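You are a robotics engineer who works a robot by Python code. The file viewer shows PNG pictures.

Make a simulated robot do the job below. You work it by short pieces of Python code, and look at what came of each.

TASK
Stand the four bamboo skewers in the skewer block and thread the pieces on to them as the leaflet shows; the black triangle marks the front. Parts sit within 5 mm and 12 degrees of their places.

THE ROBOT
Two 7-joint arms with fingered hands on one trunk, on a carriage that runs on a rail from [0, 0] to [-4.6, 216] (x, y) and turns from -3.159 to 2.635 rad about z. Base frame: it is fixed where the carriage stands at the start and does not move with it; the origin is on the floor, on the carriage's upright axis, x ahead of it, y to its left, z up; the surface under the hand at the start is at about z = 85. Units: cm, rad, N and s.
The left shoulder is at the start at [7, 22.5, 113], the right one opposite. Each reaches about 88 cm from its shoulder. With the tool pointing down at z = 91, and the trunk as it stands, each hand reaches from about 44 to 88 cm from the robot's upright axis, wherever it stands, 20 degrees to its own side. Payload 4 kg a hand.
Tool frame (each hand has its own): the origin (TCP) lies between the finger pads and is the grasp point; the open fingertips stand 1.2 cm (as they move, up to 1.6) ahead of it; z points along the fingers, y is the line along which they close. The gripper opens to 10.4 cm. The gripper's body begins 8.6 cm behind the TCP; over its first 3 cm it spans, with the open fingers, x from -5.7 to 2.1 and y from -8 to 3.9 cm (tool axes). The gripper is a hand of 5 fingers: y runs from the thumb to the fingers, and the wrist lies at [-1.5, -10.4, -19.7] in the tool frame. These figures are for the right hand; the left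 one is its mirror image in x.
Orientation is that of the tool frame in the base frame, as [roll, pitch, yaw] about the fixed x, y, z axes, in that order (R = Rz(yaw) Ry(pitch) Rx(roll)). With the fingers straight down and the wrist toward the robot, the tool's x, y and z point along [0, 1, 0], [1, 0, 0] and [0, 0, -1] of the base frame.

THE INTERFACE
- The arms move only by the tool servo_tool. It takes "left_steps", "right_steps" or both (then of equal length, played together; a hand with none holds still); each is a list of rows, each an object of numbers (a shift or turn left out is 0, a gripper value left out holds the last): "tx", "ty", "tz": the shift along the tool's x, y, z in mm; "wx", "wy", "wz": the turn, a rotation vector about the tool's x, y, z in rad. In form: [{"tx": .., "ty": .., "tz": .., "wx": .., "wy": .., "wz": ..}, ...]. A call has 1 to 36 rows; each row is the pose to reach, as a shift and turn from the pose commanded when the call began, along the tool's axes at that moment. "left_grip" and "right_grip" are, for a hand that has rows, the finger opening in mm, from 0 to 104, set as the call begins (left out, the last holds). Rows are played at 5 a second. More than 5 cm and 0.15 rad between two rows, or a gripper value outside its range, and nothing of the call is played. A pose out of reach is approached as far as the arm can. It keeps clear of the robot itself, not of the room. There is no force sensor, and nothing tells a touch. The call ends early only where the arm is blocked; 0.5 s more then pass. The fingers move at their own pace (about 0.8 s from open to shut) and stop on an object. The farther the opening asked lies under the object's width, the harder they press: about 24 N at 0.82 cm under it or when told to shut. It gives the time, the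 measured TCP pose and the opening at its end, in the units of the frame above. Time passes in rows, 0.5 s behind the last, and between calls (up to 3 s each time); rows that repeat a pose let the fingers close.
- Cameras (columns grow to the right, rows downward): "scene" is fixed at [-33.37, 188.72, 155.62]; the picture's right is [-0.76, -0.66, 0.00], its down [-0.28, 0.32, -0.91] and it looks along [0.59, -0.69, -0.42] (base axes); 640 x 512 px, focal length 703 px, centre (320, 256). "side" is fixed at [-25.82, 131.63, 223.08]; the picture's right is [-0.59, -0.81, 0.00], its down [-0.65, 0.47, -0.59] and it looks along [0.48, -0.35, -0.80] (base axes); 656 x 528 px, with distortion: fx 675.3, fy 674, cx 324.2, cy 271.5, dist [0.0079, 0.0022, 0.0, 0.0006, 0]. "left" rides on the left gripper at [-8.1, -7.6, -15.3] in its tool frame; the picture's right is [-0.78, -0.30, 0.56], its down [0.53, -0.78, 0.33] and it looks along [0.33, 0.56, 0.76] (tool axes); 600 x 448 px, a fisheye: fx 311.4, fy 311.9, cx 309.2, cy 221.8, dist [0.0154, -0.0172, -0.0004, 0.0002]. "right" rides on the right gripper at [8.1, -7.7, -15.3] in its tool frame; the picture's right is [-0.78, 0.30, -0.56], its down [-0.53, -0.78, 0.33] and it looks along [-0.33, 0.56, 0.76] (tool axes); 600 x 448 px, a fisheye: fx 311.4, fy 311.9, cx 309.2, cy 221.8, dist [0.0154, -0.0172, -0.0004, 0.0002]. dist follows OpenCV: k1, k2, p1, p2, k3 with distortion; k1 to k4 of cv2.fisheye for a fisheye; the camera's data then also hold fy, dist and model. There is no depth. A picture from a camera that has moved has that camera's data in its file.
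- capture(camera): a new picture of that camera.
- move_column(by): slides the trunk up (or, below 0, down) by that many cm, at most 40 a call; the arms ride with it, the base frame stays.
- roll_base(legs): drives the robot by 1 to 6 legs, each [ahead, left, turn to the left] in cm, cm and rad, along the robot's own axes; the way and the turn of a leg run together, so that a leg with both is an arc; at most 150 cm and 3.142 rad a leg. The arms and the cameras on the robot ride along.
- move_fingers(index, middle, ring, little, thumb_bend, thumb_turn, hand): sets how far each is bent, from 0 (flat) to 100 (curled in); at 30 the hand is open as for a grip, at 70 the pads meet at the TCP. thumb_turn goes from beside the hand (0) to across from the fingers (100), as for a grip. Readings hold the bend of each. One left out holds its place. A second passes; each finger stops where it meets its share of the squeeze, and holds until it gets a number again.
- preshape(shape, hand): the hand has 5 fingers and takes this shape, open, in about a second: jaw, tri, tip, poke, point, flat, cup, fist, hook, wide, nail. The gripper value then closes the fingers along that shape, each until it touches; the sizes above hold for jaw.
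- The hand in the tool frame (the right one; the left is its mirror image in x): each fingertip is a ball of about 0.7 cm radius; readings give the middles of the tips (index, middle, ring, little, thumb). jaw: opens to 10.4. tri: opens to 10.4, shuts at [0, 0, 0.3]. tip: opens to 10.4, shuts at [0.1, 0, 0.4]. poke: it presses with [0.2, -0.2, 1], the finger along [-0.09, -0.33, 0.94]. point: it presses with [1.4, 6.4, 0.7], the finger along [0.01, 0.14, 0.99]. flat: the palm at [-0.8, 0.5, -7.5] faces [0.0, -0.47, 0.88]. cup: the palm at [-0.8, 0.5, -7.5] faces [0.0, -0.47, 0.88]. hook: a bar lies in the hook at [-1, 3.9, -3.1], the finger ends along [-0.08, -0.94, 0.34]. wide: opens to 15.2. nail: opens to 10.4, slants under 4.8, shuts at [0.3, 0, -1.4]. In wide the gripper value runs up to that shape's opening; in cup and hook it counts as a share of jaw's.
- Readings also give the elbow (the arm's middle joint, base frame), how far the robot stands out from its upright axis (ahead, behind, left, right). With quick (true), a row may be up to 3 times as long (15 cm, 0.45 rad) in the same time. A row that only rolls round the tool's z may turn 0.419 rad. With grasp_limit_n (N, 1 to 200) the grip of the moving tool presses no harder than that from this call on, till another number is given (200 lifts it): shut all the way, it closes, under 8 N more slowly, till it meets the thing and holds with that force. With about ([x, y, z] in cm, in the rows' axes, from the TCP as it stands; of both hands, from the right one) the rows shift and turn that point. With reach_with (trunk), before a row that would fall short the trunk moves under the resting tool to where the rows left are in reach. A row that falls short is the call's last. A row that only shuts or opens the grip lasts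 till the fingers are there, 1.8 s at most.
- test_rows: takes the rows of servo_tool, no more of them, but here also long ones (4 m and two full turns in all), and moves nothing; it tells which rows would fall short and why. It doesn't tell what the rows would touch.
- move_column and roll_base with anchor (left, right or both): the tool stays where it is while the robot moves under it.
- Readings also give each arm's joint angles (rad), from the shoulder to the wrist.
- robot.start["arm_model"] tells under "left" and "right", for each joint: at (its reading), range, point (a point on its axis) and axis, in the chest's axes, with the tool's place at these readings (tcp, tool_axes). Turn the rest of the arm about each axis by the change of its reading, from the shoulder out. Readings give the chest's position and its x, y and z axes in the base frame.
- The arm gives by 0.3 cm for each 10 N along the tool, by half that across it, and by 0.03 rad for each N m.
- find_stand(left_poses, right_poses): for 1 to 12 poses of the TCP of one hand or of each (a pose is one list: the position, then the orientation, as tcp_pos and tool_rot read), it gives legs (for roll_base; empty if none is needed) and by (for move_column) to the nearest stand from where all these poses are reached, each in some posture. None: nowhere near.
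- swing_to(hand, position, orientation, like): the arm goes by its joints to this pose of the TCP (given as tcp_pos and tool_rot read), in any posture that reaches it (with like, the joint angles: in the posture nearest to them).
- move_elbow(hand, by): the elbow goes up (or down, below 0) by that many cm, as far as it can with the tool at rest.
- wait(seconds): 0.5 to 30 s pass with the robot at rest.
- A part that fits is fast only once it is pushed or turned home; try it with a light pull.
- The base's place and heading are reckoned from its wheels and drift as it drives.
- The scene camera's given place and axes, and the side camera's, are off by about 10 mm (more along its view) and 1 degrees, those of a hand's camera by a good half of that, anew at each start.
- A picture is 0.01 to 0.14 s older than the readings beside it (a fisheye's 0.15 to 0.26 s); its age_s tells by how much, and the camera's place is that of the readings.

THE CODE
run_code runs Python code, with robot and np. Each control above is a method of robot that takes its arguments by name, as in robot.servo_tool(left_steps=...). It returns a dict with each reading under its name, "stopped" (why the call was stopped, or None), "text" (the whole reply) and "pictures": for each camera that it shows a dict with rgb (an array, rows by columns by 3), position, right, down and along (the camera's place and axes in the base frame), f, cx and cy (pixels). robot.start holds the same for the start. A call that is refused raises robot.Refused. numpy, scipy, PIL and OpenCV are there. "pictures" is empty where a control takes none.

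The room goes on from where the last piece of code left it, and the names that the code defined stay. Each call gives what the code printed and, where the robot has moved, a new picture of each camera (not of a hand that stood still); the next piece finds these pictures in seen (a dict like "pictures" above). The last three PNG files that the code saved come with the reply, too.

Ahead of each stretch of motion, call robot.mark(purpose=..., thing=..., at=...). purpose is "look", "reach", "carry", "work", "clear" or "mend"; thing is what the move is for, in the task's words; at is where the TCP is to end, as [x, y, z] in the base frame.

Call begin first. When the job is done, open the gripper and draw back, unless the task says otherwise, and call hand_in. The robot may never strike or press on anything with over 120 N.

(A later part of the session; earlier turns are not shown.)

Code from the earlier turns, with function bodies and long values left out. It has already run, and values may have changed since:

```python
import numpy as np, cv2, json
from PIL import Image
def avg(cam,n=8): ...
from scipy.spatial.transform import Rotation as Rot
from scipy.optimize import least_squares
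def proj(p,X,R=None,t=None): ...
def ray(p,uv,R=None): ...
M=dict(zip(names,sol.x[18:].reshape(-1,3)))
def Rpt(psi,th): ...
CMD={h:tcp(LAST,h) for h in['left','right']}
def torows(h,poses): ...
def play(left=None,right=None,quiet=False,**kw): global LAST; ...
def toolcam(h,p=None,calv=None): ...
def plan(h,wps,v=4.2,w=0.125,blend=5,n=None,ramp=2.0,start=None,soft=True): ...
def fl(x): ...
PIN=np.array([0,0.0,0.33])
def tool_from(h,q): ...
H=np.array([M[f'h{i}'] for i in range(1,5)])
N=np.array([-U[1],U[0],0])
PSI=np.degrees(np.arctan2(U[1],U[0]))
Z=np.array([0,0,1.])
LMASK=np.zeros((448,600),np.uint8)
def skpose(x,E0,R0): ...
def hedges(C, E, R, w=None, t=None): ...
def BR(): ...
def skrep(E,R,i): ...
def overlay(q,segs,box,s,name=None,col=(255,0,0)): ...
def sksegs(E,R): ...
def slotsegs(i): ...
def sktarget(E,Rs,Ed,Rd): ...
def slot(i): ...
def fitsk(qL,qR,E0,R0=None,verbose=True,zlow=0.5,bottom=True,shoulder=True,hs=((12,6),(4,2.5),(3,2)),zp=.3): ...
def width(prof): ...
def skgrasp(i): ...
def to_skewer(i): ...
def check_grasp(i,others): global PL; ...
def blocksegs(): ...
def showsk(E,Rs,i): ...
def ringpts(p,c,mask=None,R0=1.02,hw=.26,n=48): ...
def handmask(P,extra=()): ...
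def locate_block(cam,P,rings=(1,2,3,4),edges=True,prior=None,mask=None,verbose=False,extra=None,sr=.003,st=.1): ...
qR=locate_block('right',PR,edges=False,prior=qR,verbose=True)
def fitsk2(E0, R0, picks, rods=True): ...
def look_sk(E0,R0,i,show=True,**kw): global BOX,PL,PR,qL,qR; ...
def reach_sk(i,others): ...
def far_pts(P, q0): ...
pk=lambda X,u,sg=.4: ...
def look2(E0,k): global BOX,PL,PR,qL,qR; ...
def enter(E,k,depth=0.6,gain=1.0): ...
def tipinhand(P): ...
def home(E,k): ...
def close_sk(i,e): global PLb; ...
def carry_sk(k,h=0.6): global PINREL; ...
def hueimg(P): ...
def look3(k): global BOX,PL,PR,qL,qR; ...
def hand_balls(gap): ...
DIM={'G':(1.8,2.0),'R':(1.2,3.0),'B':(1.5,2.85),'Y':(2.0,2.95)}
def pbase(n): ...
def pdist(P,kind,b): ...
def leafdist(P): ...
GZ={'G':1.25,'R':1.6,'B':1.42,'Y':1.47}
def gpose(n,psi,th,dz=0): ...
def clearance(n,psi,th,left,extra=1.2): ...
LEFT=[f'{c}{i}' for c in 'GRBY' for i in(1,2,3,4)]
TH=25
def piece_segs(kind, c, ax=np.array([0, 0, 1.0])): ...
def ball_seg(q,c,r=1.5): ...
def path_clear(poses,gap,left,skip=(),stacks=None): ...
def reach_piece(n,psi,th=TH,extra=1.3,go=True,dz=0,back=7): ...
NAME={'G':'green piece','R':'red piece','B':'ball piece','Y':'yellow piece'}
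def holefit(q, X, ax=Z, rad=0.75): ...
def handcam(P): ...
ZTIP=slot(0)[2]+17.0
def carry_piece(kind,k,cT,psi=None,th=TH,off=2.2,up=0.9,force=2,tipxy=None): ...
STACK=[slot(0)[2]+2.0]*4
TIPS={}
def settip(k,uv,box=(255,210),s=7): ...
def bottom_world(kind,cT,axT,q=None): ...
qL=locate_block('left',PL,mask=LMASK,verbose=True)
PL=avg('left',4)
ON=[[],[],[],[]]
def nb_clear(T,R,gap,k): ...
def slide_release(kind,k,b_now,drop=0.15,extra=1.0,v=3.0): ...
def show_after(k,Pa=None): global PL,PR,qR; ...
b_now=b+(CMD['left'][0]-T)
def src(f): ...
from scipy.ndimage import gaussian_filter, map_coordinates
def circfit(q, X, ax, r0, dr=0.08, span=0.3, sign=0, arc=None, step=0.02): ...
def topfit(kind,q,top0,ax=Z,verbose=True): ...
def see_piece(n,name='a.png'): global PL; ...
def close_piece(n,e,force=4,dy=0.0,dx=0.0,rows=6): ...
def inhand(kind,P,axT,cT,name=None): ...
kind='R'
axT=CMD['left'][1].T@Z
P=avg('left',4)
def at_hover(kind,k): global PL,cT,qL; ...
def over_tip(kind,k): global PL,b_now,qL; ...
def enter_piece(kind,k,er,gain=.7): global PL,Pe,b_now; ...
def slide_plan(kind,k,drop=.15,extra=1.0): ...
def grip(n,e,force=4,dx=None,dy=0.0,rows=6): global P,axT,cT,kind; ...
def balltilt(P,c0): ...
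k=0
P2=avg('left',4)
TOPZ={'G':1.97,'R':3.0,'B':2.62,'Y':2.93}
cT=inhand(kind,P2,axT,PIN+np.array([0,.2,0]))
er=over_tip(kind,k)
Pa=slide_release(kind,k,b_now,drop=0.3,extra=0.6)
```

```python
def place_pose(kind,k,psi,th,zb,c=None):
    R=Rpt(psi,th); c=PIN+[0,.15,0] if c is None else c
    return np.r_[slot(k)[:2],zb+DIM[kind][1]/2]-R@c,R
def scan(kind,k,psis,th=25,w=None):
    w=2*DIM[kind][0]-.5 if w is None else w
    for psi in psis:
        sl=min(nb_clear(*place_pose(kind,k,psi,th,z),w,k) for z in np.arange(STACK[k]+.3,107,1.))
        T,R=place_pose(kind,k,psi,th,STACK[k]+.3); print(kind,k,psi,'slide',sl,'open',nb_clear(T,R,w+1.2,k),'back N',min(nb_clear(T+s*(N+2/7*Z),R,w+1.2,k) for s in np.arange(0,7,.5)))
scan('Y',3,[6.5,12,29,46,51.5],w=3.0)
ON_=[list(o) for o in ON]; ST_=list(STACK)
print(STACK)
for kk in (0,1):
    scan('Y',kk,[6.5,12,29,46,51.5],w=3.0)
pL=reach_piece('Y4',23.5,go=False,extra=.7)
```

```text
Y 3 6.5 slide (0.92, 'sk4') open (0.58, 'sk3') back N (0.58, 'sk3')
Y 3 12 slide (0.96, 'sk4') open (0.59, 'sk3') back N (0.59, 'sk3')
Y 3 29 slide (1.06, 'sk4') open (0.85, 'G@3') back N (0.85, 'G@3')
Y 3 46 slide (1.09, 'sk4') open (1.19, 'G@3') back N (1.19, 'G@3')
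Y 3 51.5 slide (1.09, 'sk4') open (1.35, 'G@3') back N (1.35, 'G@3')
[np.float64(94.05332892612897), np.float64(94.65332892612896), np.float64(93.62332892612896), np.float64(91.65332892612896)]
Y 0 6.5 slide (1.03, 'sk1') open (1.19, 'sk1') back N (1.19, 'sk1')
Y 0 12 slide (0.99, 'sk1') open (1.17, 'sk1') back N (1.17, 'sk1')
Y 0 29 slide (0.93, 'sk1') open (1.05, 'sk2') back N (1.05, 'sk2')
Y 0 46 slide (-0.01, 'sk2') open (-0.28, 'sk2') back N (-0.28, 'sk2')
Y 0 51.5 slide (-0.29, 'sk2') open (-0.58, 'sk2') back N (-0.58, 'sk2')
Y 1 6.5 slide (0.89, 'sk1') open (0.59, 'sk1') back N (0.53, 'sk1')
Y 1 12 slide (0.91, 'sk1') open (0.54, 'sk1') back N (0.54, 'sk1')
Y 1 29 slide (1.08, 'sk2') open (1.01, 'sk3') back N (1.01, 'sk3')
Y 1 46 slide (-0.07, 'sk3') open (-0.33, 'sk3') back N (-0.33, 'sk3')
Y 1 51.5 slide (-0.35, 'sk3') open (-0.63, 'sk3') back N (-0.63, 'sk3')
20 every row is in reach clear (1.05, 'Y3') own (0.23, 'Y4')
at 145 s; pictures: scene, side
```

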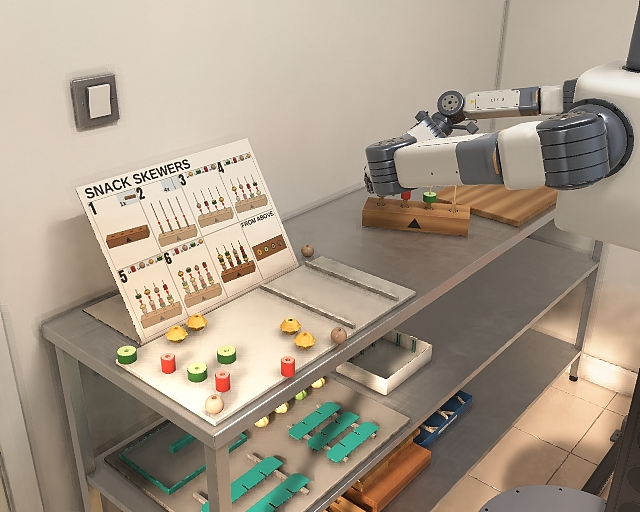

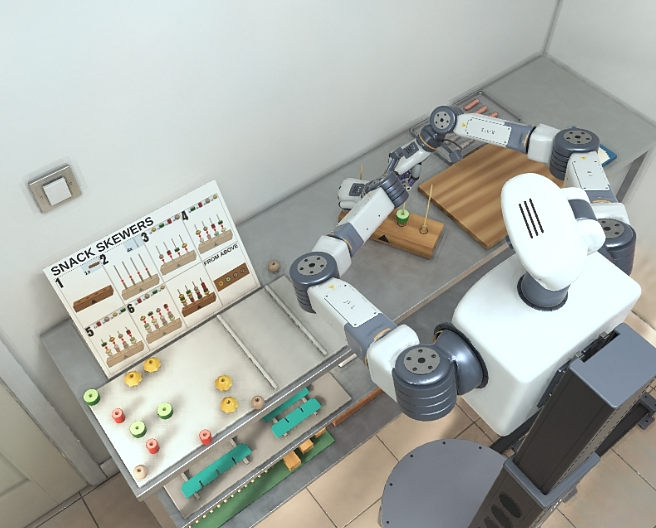

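```python
def see_piece(n,name='a.png'):
    global PL
    PL=avg('left',6); q,T,R=handcam(PL); h=DIM[n[0]][1]; t0=pbase(n)+TOPZ[n[0]]*Z; top=topfit(n[0],q,t0); c=top-h/2*Z
    e=c-(T+R@PIN); x0=np.cross(Z,R[:,1]); print('  moved from map',top-t0,'centre - pin (y,x0,z)',np.array([e@R[:,1],e@x0,e[2]]))
    S=piece_segs(n[0],c)+(ball_seg(q,c) if n[0]=='B' else [])+[[T+R@[0,-3,.33],T+R@[0,3,.33]]]
    overlay(q,S,(255,210,385,355),7,name); return e,q,c
def gripoff(kind): return GZ[kind]-(TOPZ[kind]-DIM[kind][1]/2)
def close_piece(n,e,force=4,dy=0.0,dx=0.0,rows=6,dpsi=0):
    T,R=CMD['left']; x0=np.cross(Z,R[:,1]); kind=n[0]
    sh=(e@R[:,1]-0.1+dy)*R[:,1]+(e@x0+dx)*x0+(e[2]+gripoff(kind))*Z
    R2=Rot.from_rotvec(np.radians(dpsi)*Z).as_matrix()@R
    r=play(left=[(T+sh+R@PIN-R2@PIN,R2)]*rows,left_grip=0,grasp_limit_n=force); f=np.array(r['left_fingertips']); print('  shift',sh,'tips',f[[0,4]].ravel(),'gap',f[0,1]-f[4,1])
    return r
def grip(n,e,force=3,dx=0.0,dy=0.0,rows=6,dpsi=0):
    global kind,axT,cT,P
    close_piece(n,e,force=force,dx=dx,dy=dy,rows=rows,dpsi=dpsi)
    kind=n[0]; axT=CMD['left'][1].T@Z; cT=PIN+[0,.12,0]-axT*gripoff(kind)
    P=avg('left',4); cT=inhand(kind,P,axT,cT,'b.png'); LEFT.remove(n)
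M['Y4']=M['Y4']+np.array([-.03,-.12,0])
reach_piece('Y4',23.5,extra=.8)
e,q,c=see_piece('Y4')
PR=avg('right',6); qR=dict(qR,rgb=PR['rgb'])
cB=np.r_[slot(0)[:2],slot(0)[2]+2+1.3]; d=qR['position']-cB; d/=np.linalg.norm(d); cb,rb,sb=circfit(qR,cB,d,1.46,.06,.3); print('ball on skewer',cb-cB,rb,d)
_=overlay(qR,ball_seg(qR,cb,rb),(250,60,400,170),7,'b.png')
```

```text
20 every row is in reach clear (0.97, 'Y3') own (0.28, 'Y4')
left n 20 t 149.0 tcp [ 38.19 111.31  87.55] err [0.044 0.324 0.091] mrad [ 0.1  0.6 -1.2] open 4.4 q [ 1.2   1.76 -1.91  2.02  0.48 -0.23  1.63] elb [0.55, 122.34, 124.75] chest 123.78
[[-0.02, 3.16, 0.47], [0.85, -0.41, -4.69], [2.45, -0.69, -5.57], [3.63, -0.82, -6.19], [0.0, -3.19, 0.28]]
   hole r 0.39 sc 2.51 vs blob [ 0.06 -0.01  0.  ]
  moved from map [0.023 0.048 0.   ] centre - pin (y,x0,z) [-0.021 -0.097 -0.011]
ball on skewer [0.032 0.01  0.044] 1.4875653403363263 [-0.494 -0.702  0.513]
at 149 s; pictures: scene, left, side, a.png, b.png
```

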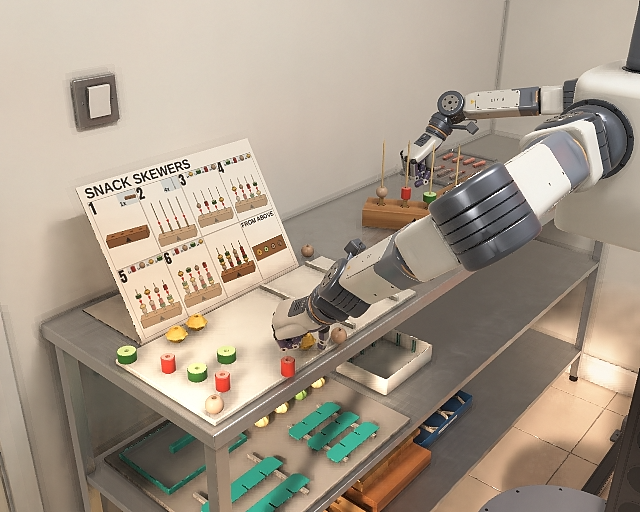

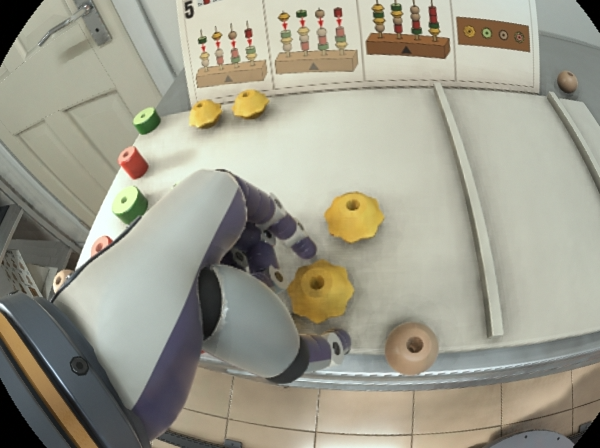

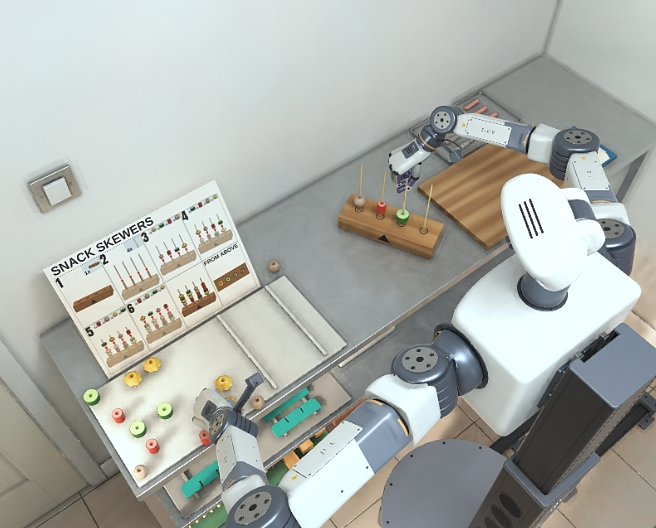

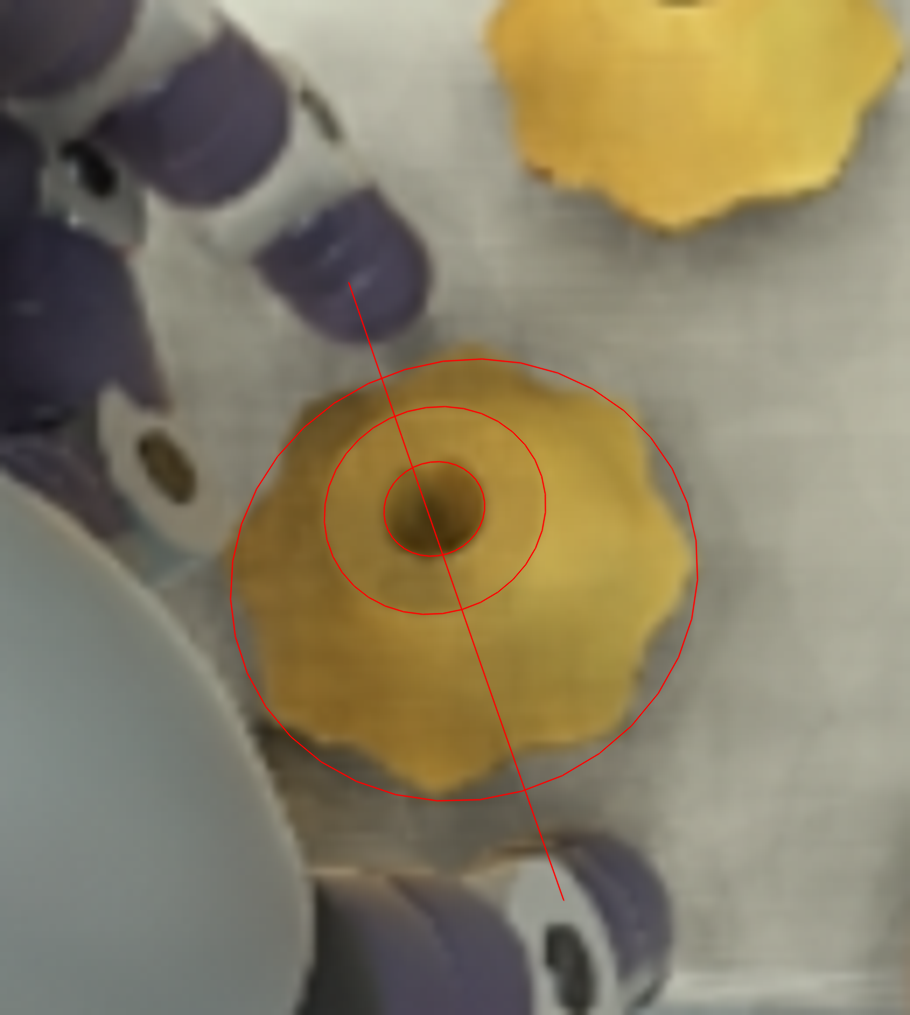

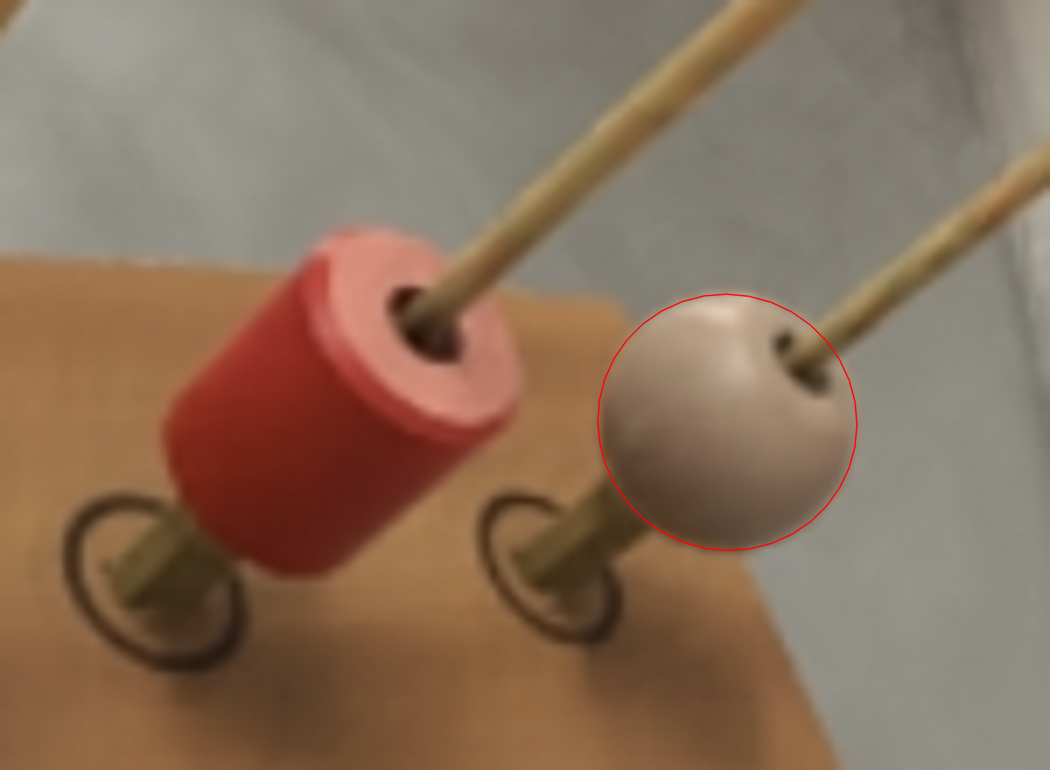

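```python
DIM['B']=(1.47,2.6); TOPZ['B']=2.68; STACK[0]+=0.25
def star(c,psi,ax=Z,r1=2.0,r0=1.68,xdir=None):
    a=np.array([1.,0,0]) if xdir is None else xdir; a=a-ax*(a@ax); a/=np.linalg.norm(a); b=np.cross(ax,a); an=np.linspace(0,2*np.pi,129); r=(r1+r0)/2+(r1-r0)/2*np.cos(8*(an-np.radians(psi)))
    return c+r[:,None]*(np.cos(an)[:,None]*a+np.sin(an)[:,None]*b)
def yel_outline(q,top,ax=Z):
    im=q['rgb'].astype(float); Yl=((im[...,0]+im[...,1])/2-im[...,2])/(im.sum(2)/3+10)
    c0=proj(q,top-1.3*ax)[0]; pts=[]
    R0=np.linalg.norm(proj(q,top-1.3*ax+2.0*q['right'])[0]-c0)
    for a in np.linspace(0,2*np.pi,96,endpoint=False):
        s=np.arange(.4*R0,1.35*R0,.1); uv=c0+s[:,None]*[np.cos(a),np.sin(a)]; v=map_coordinates(Yl,[uv[:,1],uv[:,0]],order=1)
        th_=(np.median(v[:15])+.15)/2; i=np.argmax(v<th_)
        if i>0: pts.append(uv[i])
    return np.array(pts)
def yfit(q,top,ax=Z,psi0=0,near=False,xdir=None,keep=None):
    uv=yel_outline(q,top,ax); D=np.array([ray(q,u) for u in uv]); a=np.array([1.,0,0]) if xdir is None else xdir; a=a-ax*(a@ax); a/=np.linalg.norm(a); b=np.cross(ax,a)
    vd=(top-q['position']); vd-=ax*(vd@ax); vd/=np.linalg.norm(vd)
    def f(p,sel=None):
        c=top-p[0]*ax; s=((c-q['position'])@ax)/(D@ax); X=q['position']+D*s[:,None]-c; an=np.arctan2(X@b,X@a)
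        e=np.hypot(X@a,X@b)-p[1]-p[2]*np.cos(8*(an-np.radians(p[3]))); w=np.ones(len(e))
        if near: w=((X@vd)<.5)*1.
        if keep is not None: w=w*keep(X)
        return e*w
    best=min((least_squares(f,[1.3,1.84,.15,p0],loss='soft_l1',f_scale=.04,bounds=([0,1,.03,-90],[3,3,.5,90])) for p0 in (psi0-15,psi0,psi0+15)),key=lambda s:s.cost)
    return best.x,best.cost
S=[]
for n in ['Y4','Y3','Y1','Y2']:
    t=topfit('Y',q,pbase(n)+TOPZ['Y']*Z); x,co=yfit(q,t,near=n!='Y4'); print(n,t-pbase(n),x,co); S+=[star(t-x[0]*Z,x[3],r1=x[1]+x[2],r0=x[1]-x[2]),piece_segs('Y',t-DIM['Y'][1]/2*Z)[0]]
for n in ['G2','R2','G4','B3','B4']:
    t=topfit(n[0],q,pbase(n)+TOPZ[n[0]]*Z,verbose=False); print(n,t-pbase(n))
_=overlay(q,S,(175,75,285,140),12,'a.png'); _=overlay(q,S,(275,180,395,330),7,'b.png')
```

```text
hole r 0.39 sc 2.51 vs blob [ 0.06 -0.01  0.  ]
Y4 [0.023 0.048 2.93 ] [1.269 1.885 0.101 1.379] 0.017723998091798733
   hole r 0.41 sc 2.41 vs blob [ 0.04 -0.01  0.  ]
Y3 [-0.011 -0.11   2.93 ] [ 1.351  1.884  0.092 -4.451] 0.010083870312275986
   hole r 0.35 sc 1.72 vs blob [ 0.01 -0.06  0.  ]
Y1 [ 0.009 -0.028  2.93 ] [  1.905   1.659   0.064 -18.613] 0.11284049897600935
   hole r 0.35 sc 1.83 vs blob [ 0.03 -0.03  0.  ]
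Y2 [-0.011  0.008  2.93 ] [  2.163   1.41    0.032 -49.523] 0.12227072008463429
G2 [ 0.088 -0.01   1.97 ]
R2 [ 0.058 -0.084  3.   ]
G4 [ 0.006 -0.072  1.97 ]
B3 [-0.007 -0.01   2.68 ]
B4 [-0.395  0.295  2.68 ]
at 149 s; pictures: a.png, b.png
```

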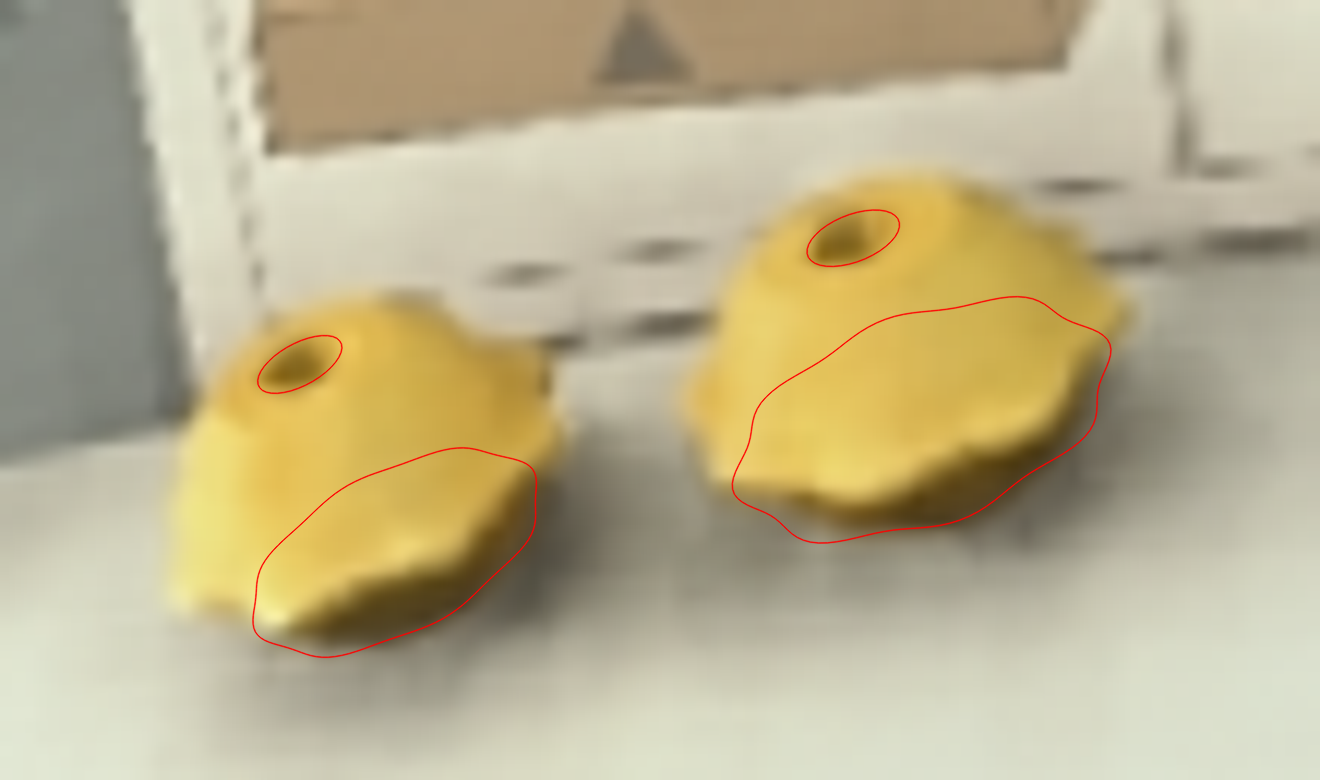

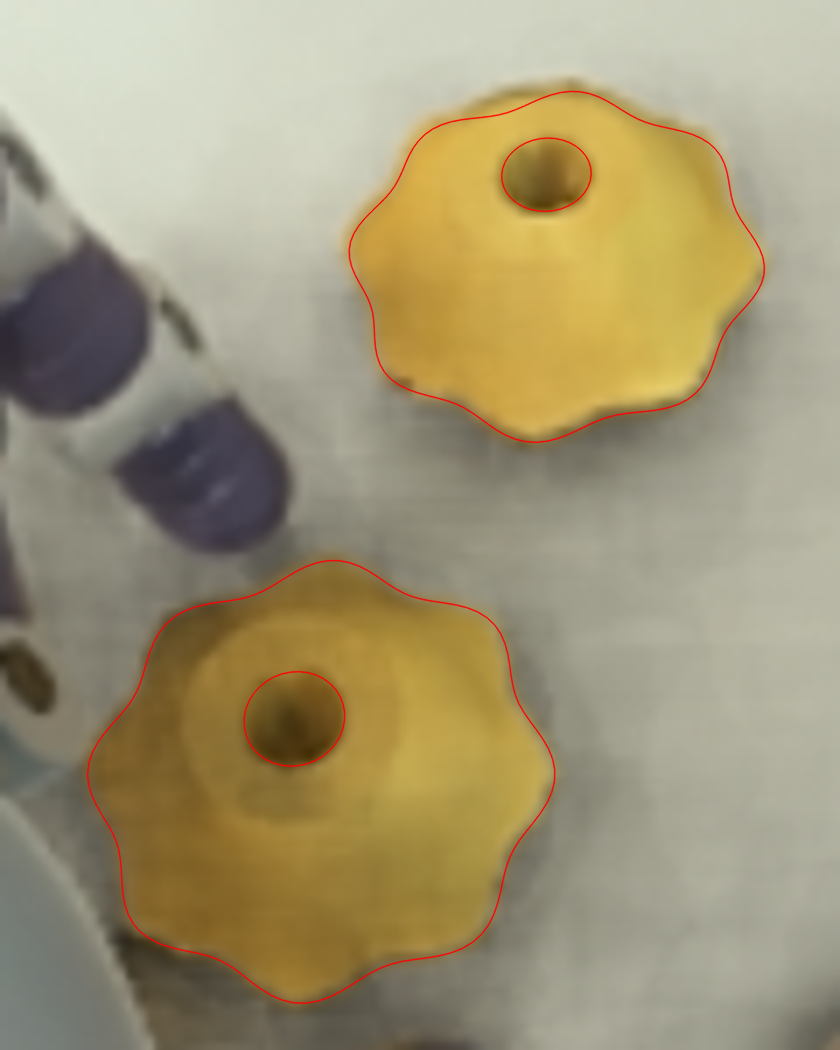

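```python
DIM['Y']=(2.0,2.62); GZ['Y']=1.56
def piece_segs(kind,c,ax=np.array([0,0,1.])):
    r,h=DIM[kind]; a=np.cross(ax,[1,0,0]); a/=np.linalg.norm(a); b=np.cross(ax,a); an=np.linspace(0,2*np.pi,37); D=np.cos(an)[:,None]*a+np.sin(an)[:,None]*b
    S=[c+ax*h/2+.4*D]
    if kind in 'GR': S+=[c+ax*h/2+r*D,c-ax*h/2+r*D]
    if kind=='Y': S+=[c+2.0*D,c+ax*h/2+.88*D]
    return S
def ytilt(P,c0,name=None):
    # rim centre against the hole-based centre, and the lobes' turn from the tool's y
    tc=toolcam('left',P); top=c0+axT*DIM['Y'][1]/2; uv=yel_outline(tc,top,axT); D=np.array([ray(tc,u) for u in uv]); a=np.array([0,1.,0]); b=np.cross(axT,a)
    s=((c0-tc['position'])@axT)/(D@axT); X=tc['position']+D*s[:,None]-c0; X=np.c_[X@a,X@b]; X=X[np.abs(X[:,1])>.75]
    def f(p):
        Y=X-p[:2]; return np.hypot(*Y.T)-p[2]-.1*np.cos(8*(np.arctan2(Y[:,1],Y[:,0])-np.radians(p[3])))
    s=min((least_squares(f,[0,0,1.88,p0],loss='cauchy',f_scale=.04) for p0 in (0,15,30)),key=lambda s:s.cost); print('   rim - hole-based centre (y,x0)',s.x[:2],'r',s.x[2].round(2),'lobes from tool y',(s.x[3]%45).round(1),'cost',round(s.cost,3))
    if name: overlay(tc,[star(c0+s.x[0]*a+s.x[1]*b,s.x[3],axT,s.x[2]+.1,s.x[2]-.1,a),piece_segs('Y',c0,axT)[0]],(255,210,385,355),7,name)
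    return s.x
e,q,c=see_piece('Y4')
grip('Y4',e,force=3); yx=ytilt(P,cT,'b.png')
```

```text
hole r 0.39 sc 2.50 vs blob [ 0.06 -0.    0.  ]
  moved from map [0.023 0.051 0.   ] centre - pin (y,x0,z) [-0.02  -0.094  0.154]
left n 6 t 150.4 tcp [ 38.01 110.93  87.65] err [-0.064  0.078  0.097] mrad [3.6 0.  0.7] open 2.21 q [ 1.2   1.76 -1.92  2.03  0.47 -0.24  1.63] elb [0.32, 122.45, 124.99] chest 123.78
  shift [-0.072 -0.134  0.094] tips [-0.05  1.87  0.46  0.01 -2.12  0.26] gap 3.99
   hole r 0.39 sc 2.62 vs blob [-0.04  0.08  0.02]
   in hand (y,x0,ax) [-0.07  0.07  0.06]
   rim - hole-based centre (y,x0) [0.008 0.007] r 1.88 lobes from tool y 22.8 cost 0.025
at 150 s; pictures: scene, left, side, a.png, b.png
```

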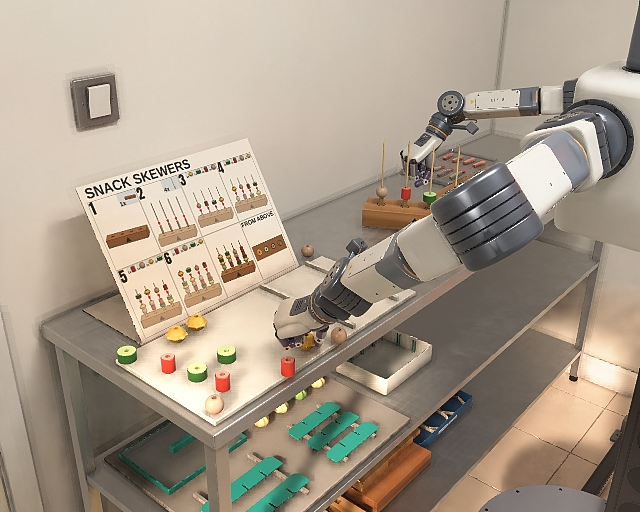

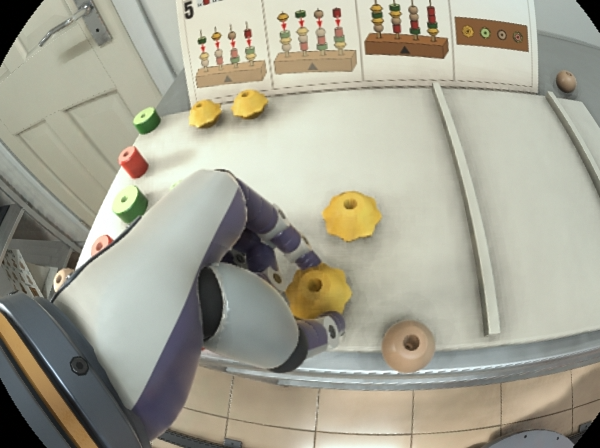

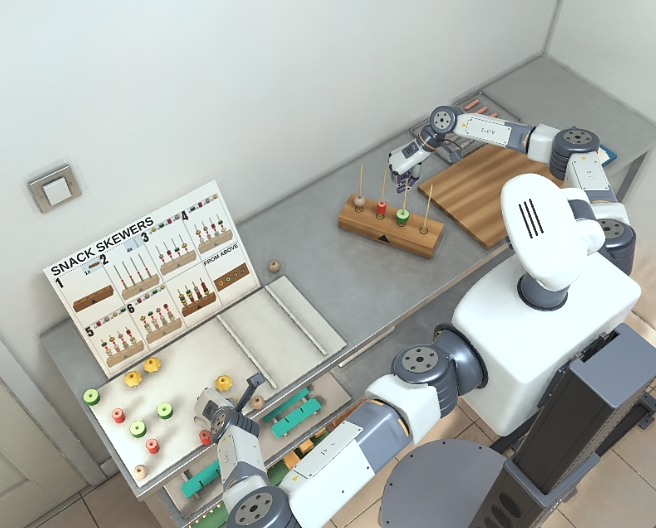

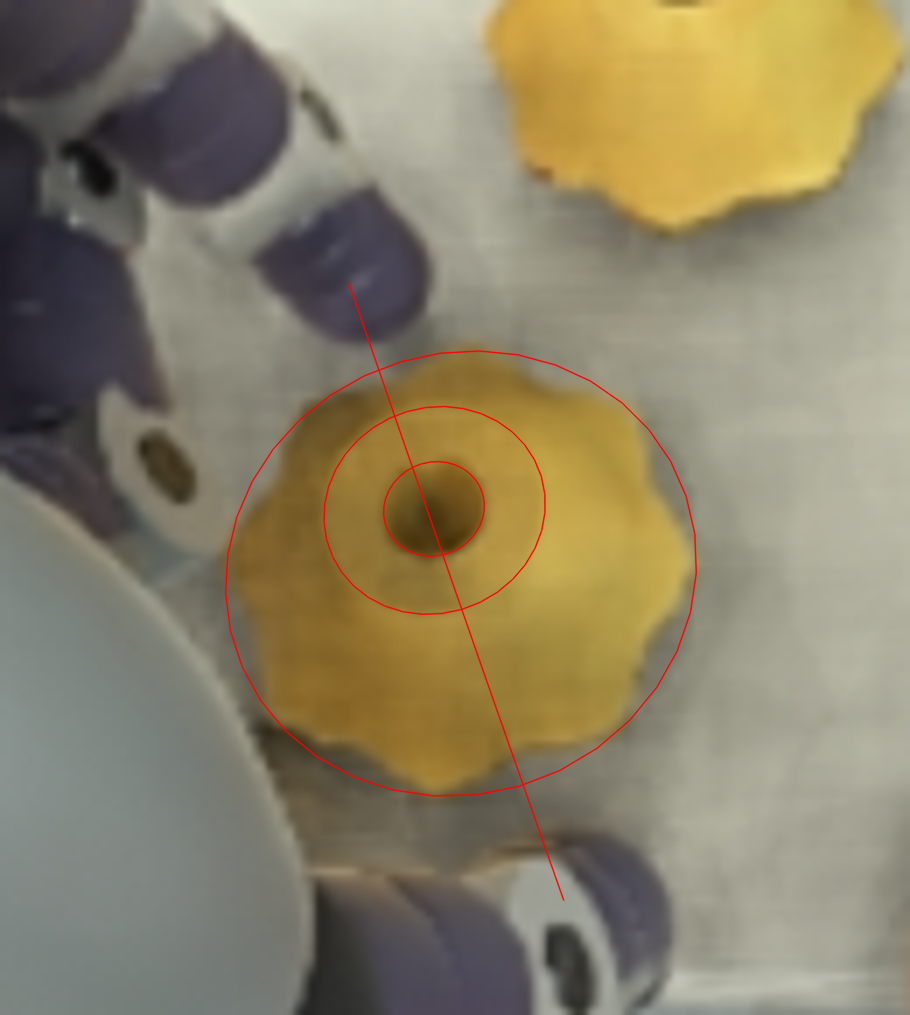

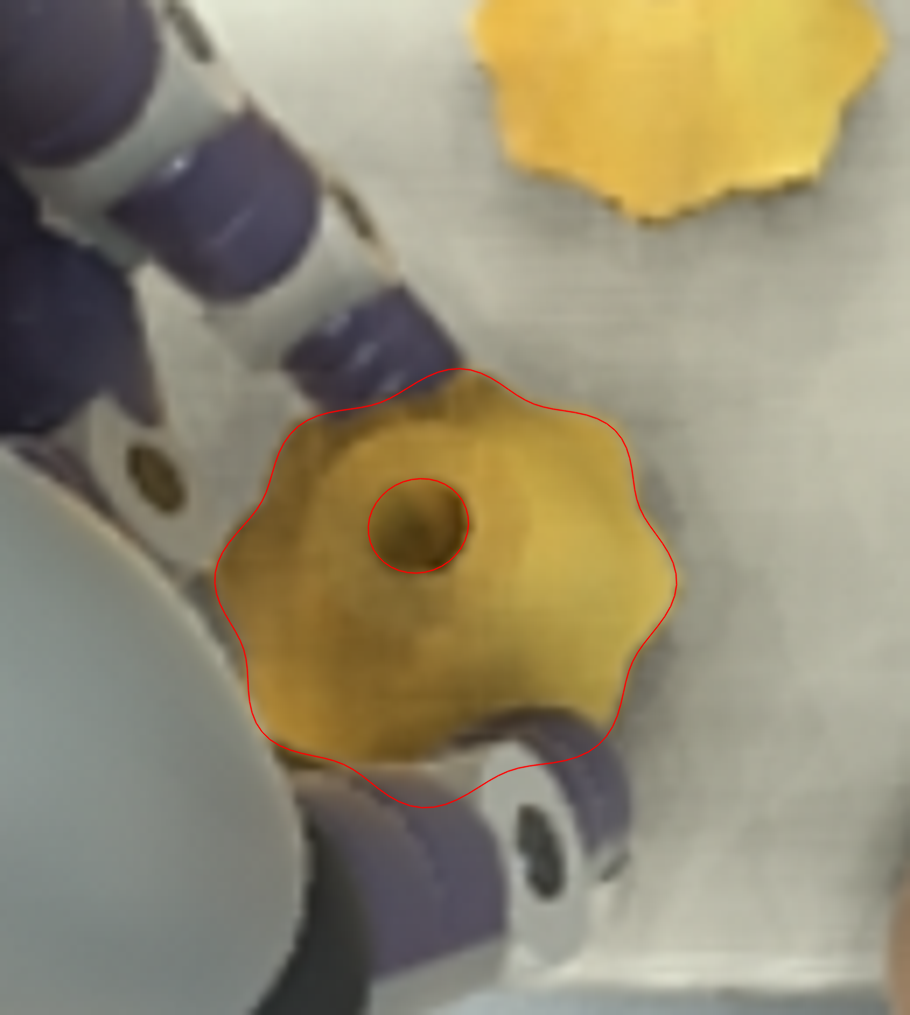

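```python
k=3; P0=P
robot.mark(purpose='carry',thing=NAME[kind],at=fl(np.r_[H[k][:2],STACK[k]+2]))
T,R=CMD['left']; r=play(left=[(T+.2*Z,R),(T+.45*Z,R),(T+.6*Z,R)],grasp_limit_n=2.5); print(r['left_fingertips'][0],r['left_fingertips'][4])
P2=avg('left',4); c2_=inhand(kind,P2,axT,cT); ytilt(P2,c2_,'b.png')
Image.fromarray(np.hstack([np.array(Image.fromarray(p['rgb']).crop((270,240,370,340)).resize((700,700),Image.BICUBIC)) for p in (P0,P2)])).save('a.png')
```

```text
left n 3 t 151.4 tcp [ 38.05 110.91  88.12] err [-0.024  0.058 -0.033] mrad [3.6 0.  0.7] open 2.32 q [ 1.18  1.77 -1.88  2.04  0.51 -0.24  1.6 ] elb [0.38, 122.14, 125.02] chest 123.78
[-0.05, 1.87, 0.46] [0.01, -2.12, 0.26]
   hole r 0.39 sc 2.64 vs blob [-0.05  0.07  0.02]
   in hand (y,x0,ax) [-0.073  0.07   0.06 ]
   rim - hole-based centre (y,x0) [ 0.008 -0.001] r 1.87 lobes from tool y 21.8 cost 0.025
at 151 s; pictures: scene, left, side, b.png, a.png
```

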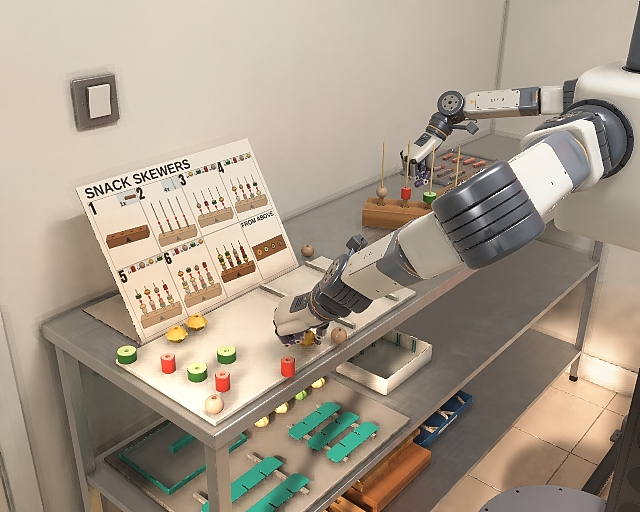

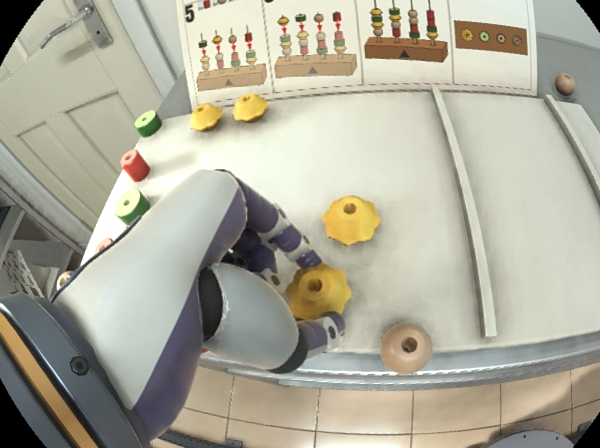

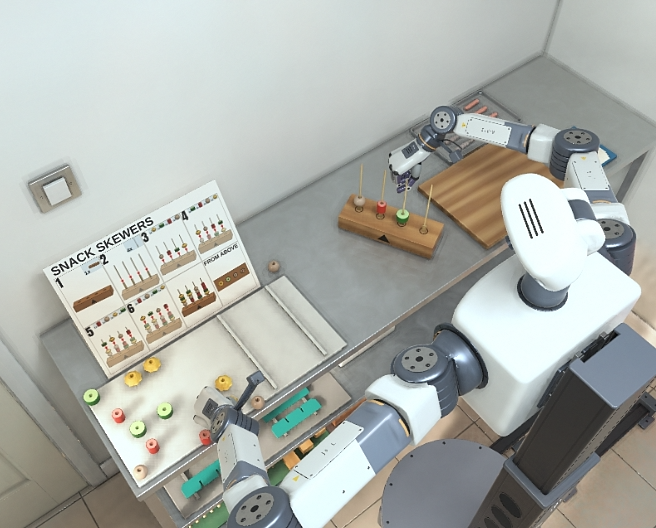

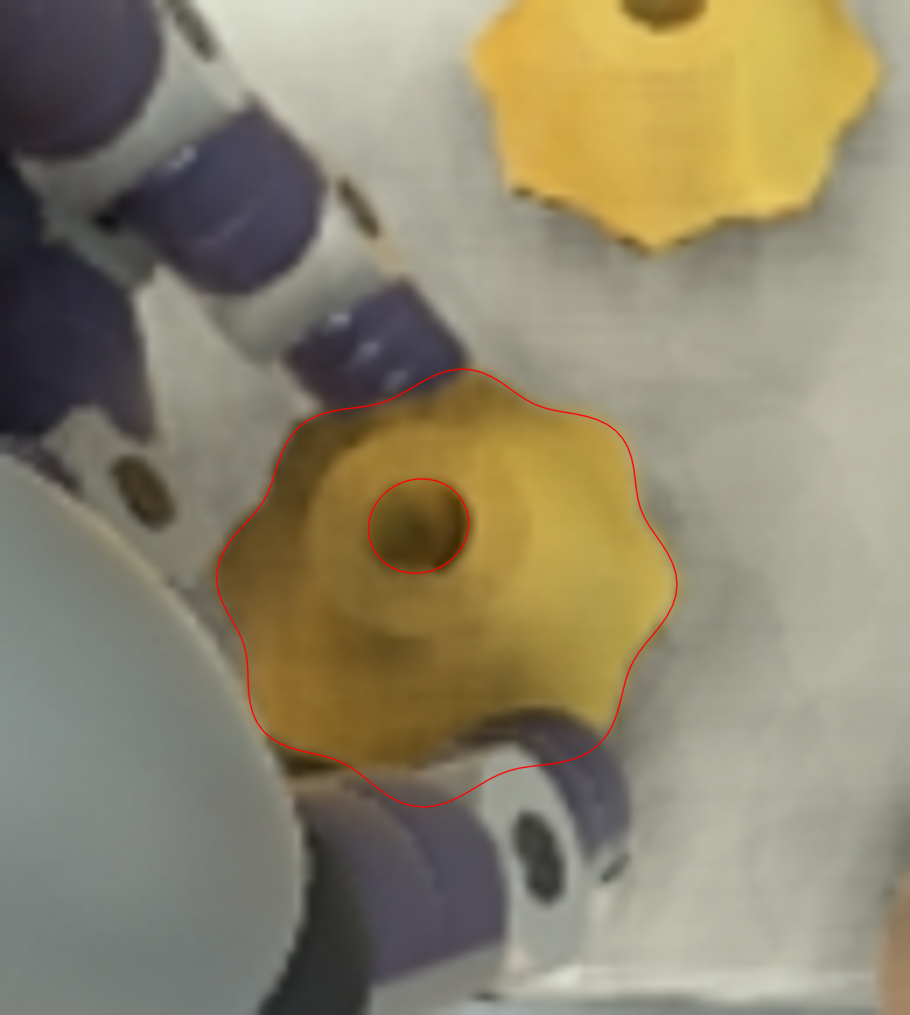

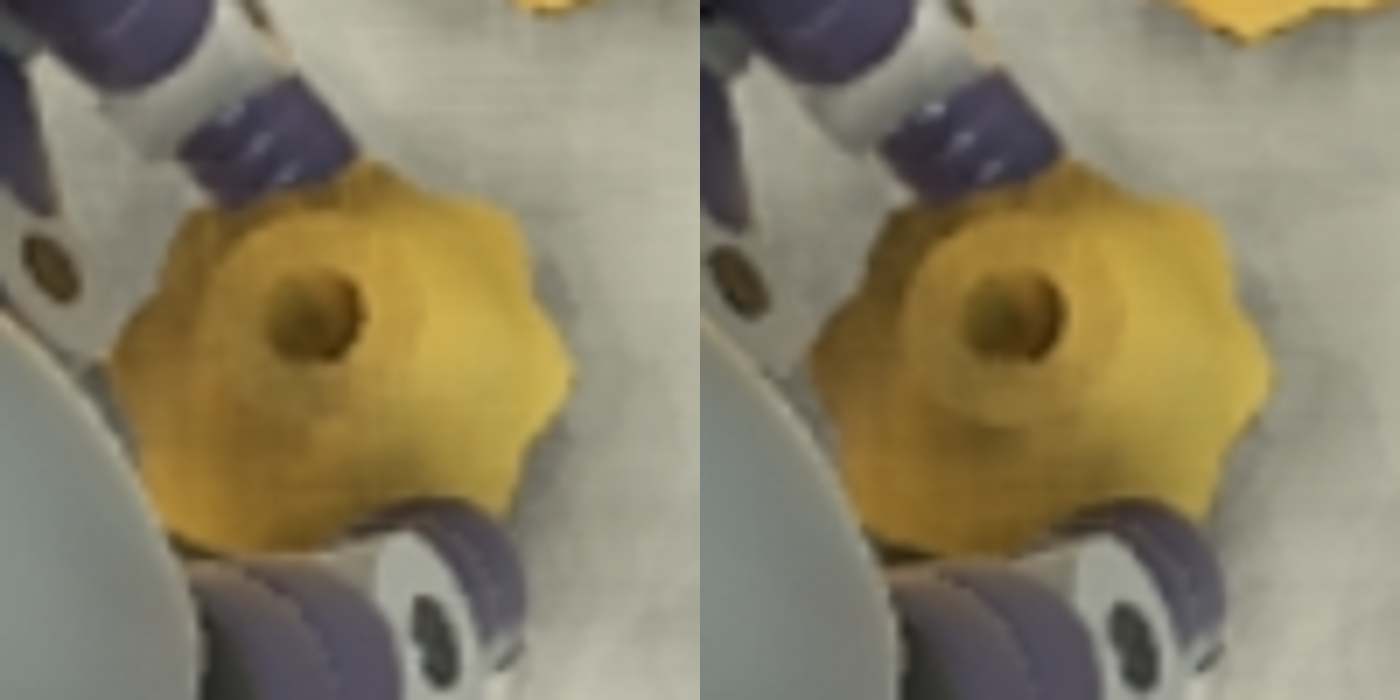

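```python
cT=c2_
def at_hover(kind,k):
    global PL,qL,cT
    PL=avg('left',6); c3=inhand(kind,PL,axT,cT); print('   creep',c3-cT); cT=c3
    if kind=='B': balltilt(PL,cT)
    if kind=='Y': ytilt(PL,cT)
    qL=locate_block('left',PL,mask=LMASK,verbose=True)
    t_,R_=tool_from('left',qL); c=t_+R_@cT
    S=piece_segs(kind,c,R_@axT)+(ball_seg(qL,c,1.46) if kind=='B' else [])
    an=np.linspace(0,2*np.pi,25); S+=[TIPS[k]+.3*np.c_[np.cos(an),np.sin(an),0*an]]
    overlay(qL,S,(255,210,385,355),7,'b.png'); print('   expected tip px',(proj(qL,TIPS[k])[0]-[255,210]+.5)*7-.5,'axis',R_@axT)
carry_piece(kind,k,cT,psi=50,off=2.5,tipxy=TIPS[k],force=2.5)
at_hover(kind,k)
```

```text
21 left hand would fall short: row 6, 7, 8, 9, 10, 11, 12, 13, 14, 15, 16, 17, 18, 19, 20, 21 (row 6: joint 4 at its end (1 is at the shoulder); short by 0.5 cm and 0.0 rad; another posture of the arm reaches the last pose; with reach_with the robot looks for a place from which the rows are in reach) clear (2.33, 'sk4')
Traceback (most recent call last):
  File "code94", line 12, in <module>
    carry_piece(kind,k,cT,psi=50,off=2.5,tipxy=TIPS[k],force=2.5)
    ~~~~~~~~~~~^^^^^^^^^^^^^^^^^^^^^^^^^^^^^^^^^^^^^^^^^^^^^^^^^^
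  File "code71", line 9, in carry_piece
    assert 'every row is in reach' in tt
           ^^^^^^^^^^^^^^^^^^^^^^^^^^^^^
AssertionError
at 151 s; pictures: scene, side
```

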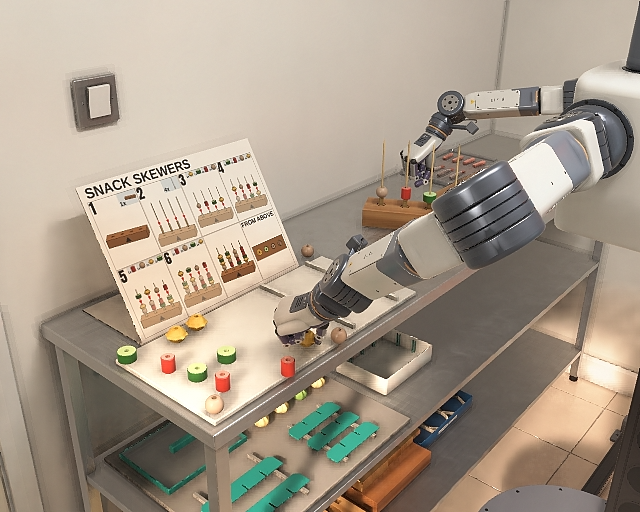

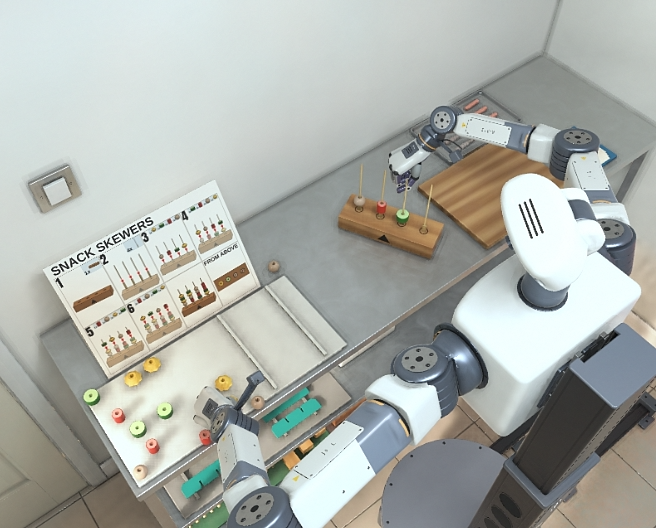

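```python
from scipy.spatial.transform import Slerp
def rmid(R0,R1,t=.5): return Slerp([0,1],Rot.from_matrix(np.array([R0,R1])))(t).as_matrix()
def carry_path(kind,k,cT,psi=None,th=TH,off=2.2,up=0.9,tipxy=None,xm=None,ym=88):
    psi=PSI if psi is None else psi; R=Rpt(psi,th); h=DIM[kind][1]
    c=np.r_[(H[k] if tipxy is None else tipxy)[:2],ZTIP+up+h/2]+off*N; T=c-R@cT; T0,R0=CMD['left']
    w1=T0+np.array([-0.5 if T0[0]>48 else 0.5,0,5]); w2=T+9*N+0.6*Z
    if xm is None: return plan('left',[(w1,R0),(w2,R),(T,R)],blend=[4,6])
    w2=T+7*N+0.6*Z+np.array([2.5,0,0]); t=(w1[1]-ym)/(w1[1]-w2[1]); wm=np.array([xm,ym,w1[2]+t*(w2[2]-w1[2])])
    return plan('left',[(w1,R0),(wm,rmid(R0,R,t)),(w2,R),(T,R)],blend=[4,18,5])
for psi in (50,45,41,8):
  for xm in (46,50,54):
    pL=carry_path(kind,k,cT,psi=psi,off=2.5,tipxy=TIPS[k],xm=xm); tt=robot.test_rows(left_steps=torows('left',pL))['text']; print(psi,xm,len(pL),tt.split('\n')[0][:200],path_clear(pL[1:],3.,LEFT))
```

```text
50 46 21 every row is in reach (2.07, 'sk4')
50 50 21 every row is in reach (2.07, 'sk4')
50 54 21 every row is in reach (2.07, 'sk4')
45 46 21 every row is in reach (2.19, 'sk4')
45 50 21 every row is in reach (2.19, 'sk4')
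45 54 21 every row is in reach (2.19, 'sk4')
41 46 21 every row is in reach (2.28, 'sk4')
41 50 21 every row is in reach (2.28, 'sk4')
41 54 21 every row is in reach (2.28, 'sk4')
8 46 21 every row is in reach (2.22, 'sk4')
8 50 21 every row is in reach (2.22, 'sk4')
8 54 21 every row is in reach (2.22, 'sk4')
at 151 s; pictures: scene, side
```

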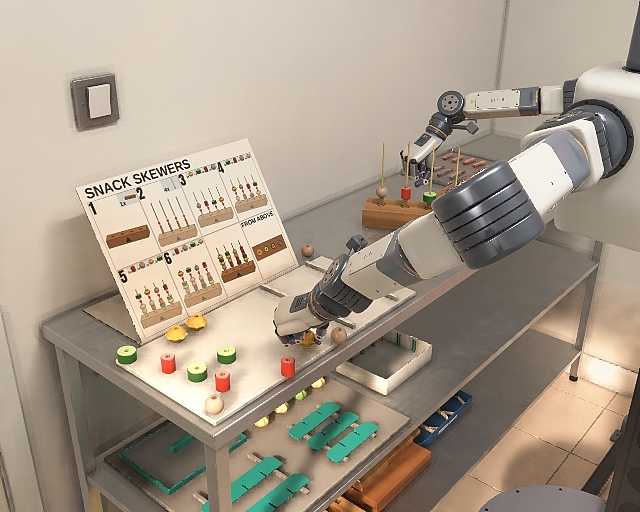

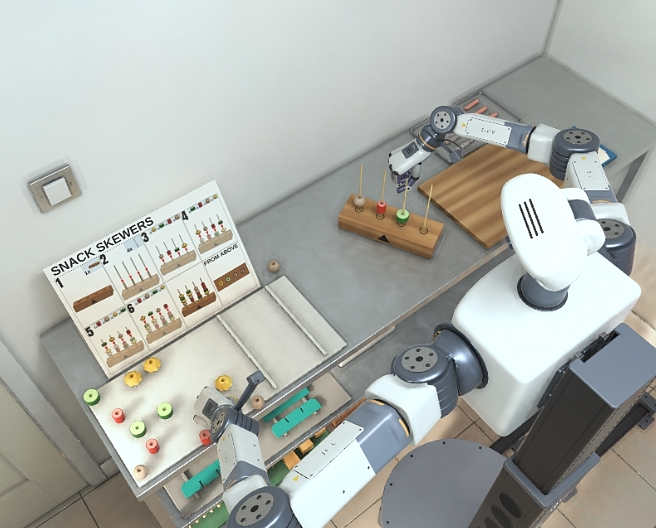

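```python
def carry_piece(kind,k,cT,psi=None,th=TH,off=2.2,up=0.9,force=2,tipxy=None,xm=None,go=True):
    h=DIM[kind][1]; pL=carry_path(kind,k,cT,psi,th,off,up,tipxy,xm); T,R=pL[-1]; T2=T-off*N
    ext=[(T2,R)]+[(T2-s*Z,R) for s in np.linspace(0,ZTIP+up-STACK[k],6)[1:]]
    tt=robot.test_rows(left_steps=torows('left',pL+ext))['text']; print(len(pL),tt.split('\n')[0],'clear',path_clear(pL[1:],2*DIM[kind][0],LEFT))
    assert 'every row is in reach' in tt
    if not go: return pL
    robot.mark(purpose='carry',thing=NAME[kind],at=fl(np.r_[H[k][:2],STACK[k]+h/2+.5]))
    r=play(left=pL,grasp_limit_n=force); f=np.array(r['left_fingertips']); print('  tips',f[[0,4]].ravel())
carry_piece(kind,k,cT,psi=49,off=2.5,tipxy=TIPS[k],force=2.5,xm=50)
at_hover(kind,k)
```

```text
21 every row is in reach clear (2.36, 'sk4')
left n 21 t 155.8 tcp [ 47.73  47.52 109.1 ] err [ 0.02   0.077 -0.002] mrad [ 4.  -3.1  4.4] open 2.49 q [ 1.72 -0.28 -1.62  1.49  1.05 -1.87  2.68] elb [37.29, 77.68, 128.83] chest 123.82
  tips [-0.05  1.87  0.46  0.01 -2.12  0.26]
   hole r 0.38 sc 3.24 vs blob [-0.01  0.01  0.  ]
   in hand (y,x0,ax) [-0.052  0.062  0.06 ]
   creep [-0.007  0.02   0.003]
   rim - hole-based centre (y,x0) [-0.011 -0.053] r 1.86 lobes from tool y 22.6 cost 0.031
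 ring1 24 0.12 ring2 12 0.05 ring4 31 0.05 edge 5 0.61 edge 16 0.38 edge 20 -0.01 edge 20 0.17 edge 18 0.01
   left [ 4.575  2.223  0.371 -0.037  0.132  0.006] 12.1
   expected tip px [773.507 657.37 ] axis [-0.001 -0.009  1.   ]
at 156 s; pictures: scene, left, side, b.png
```

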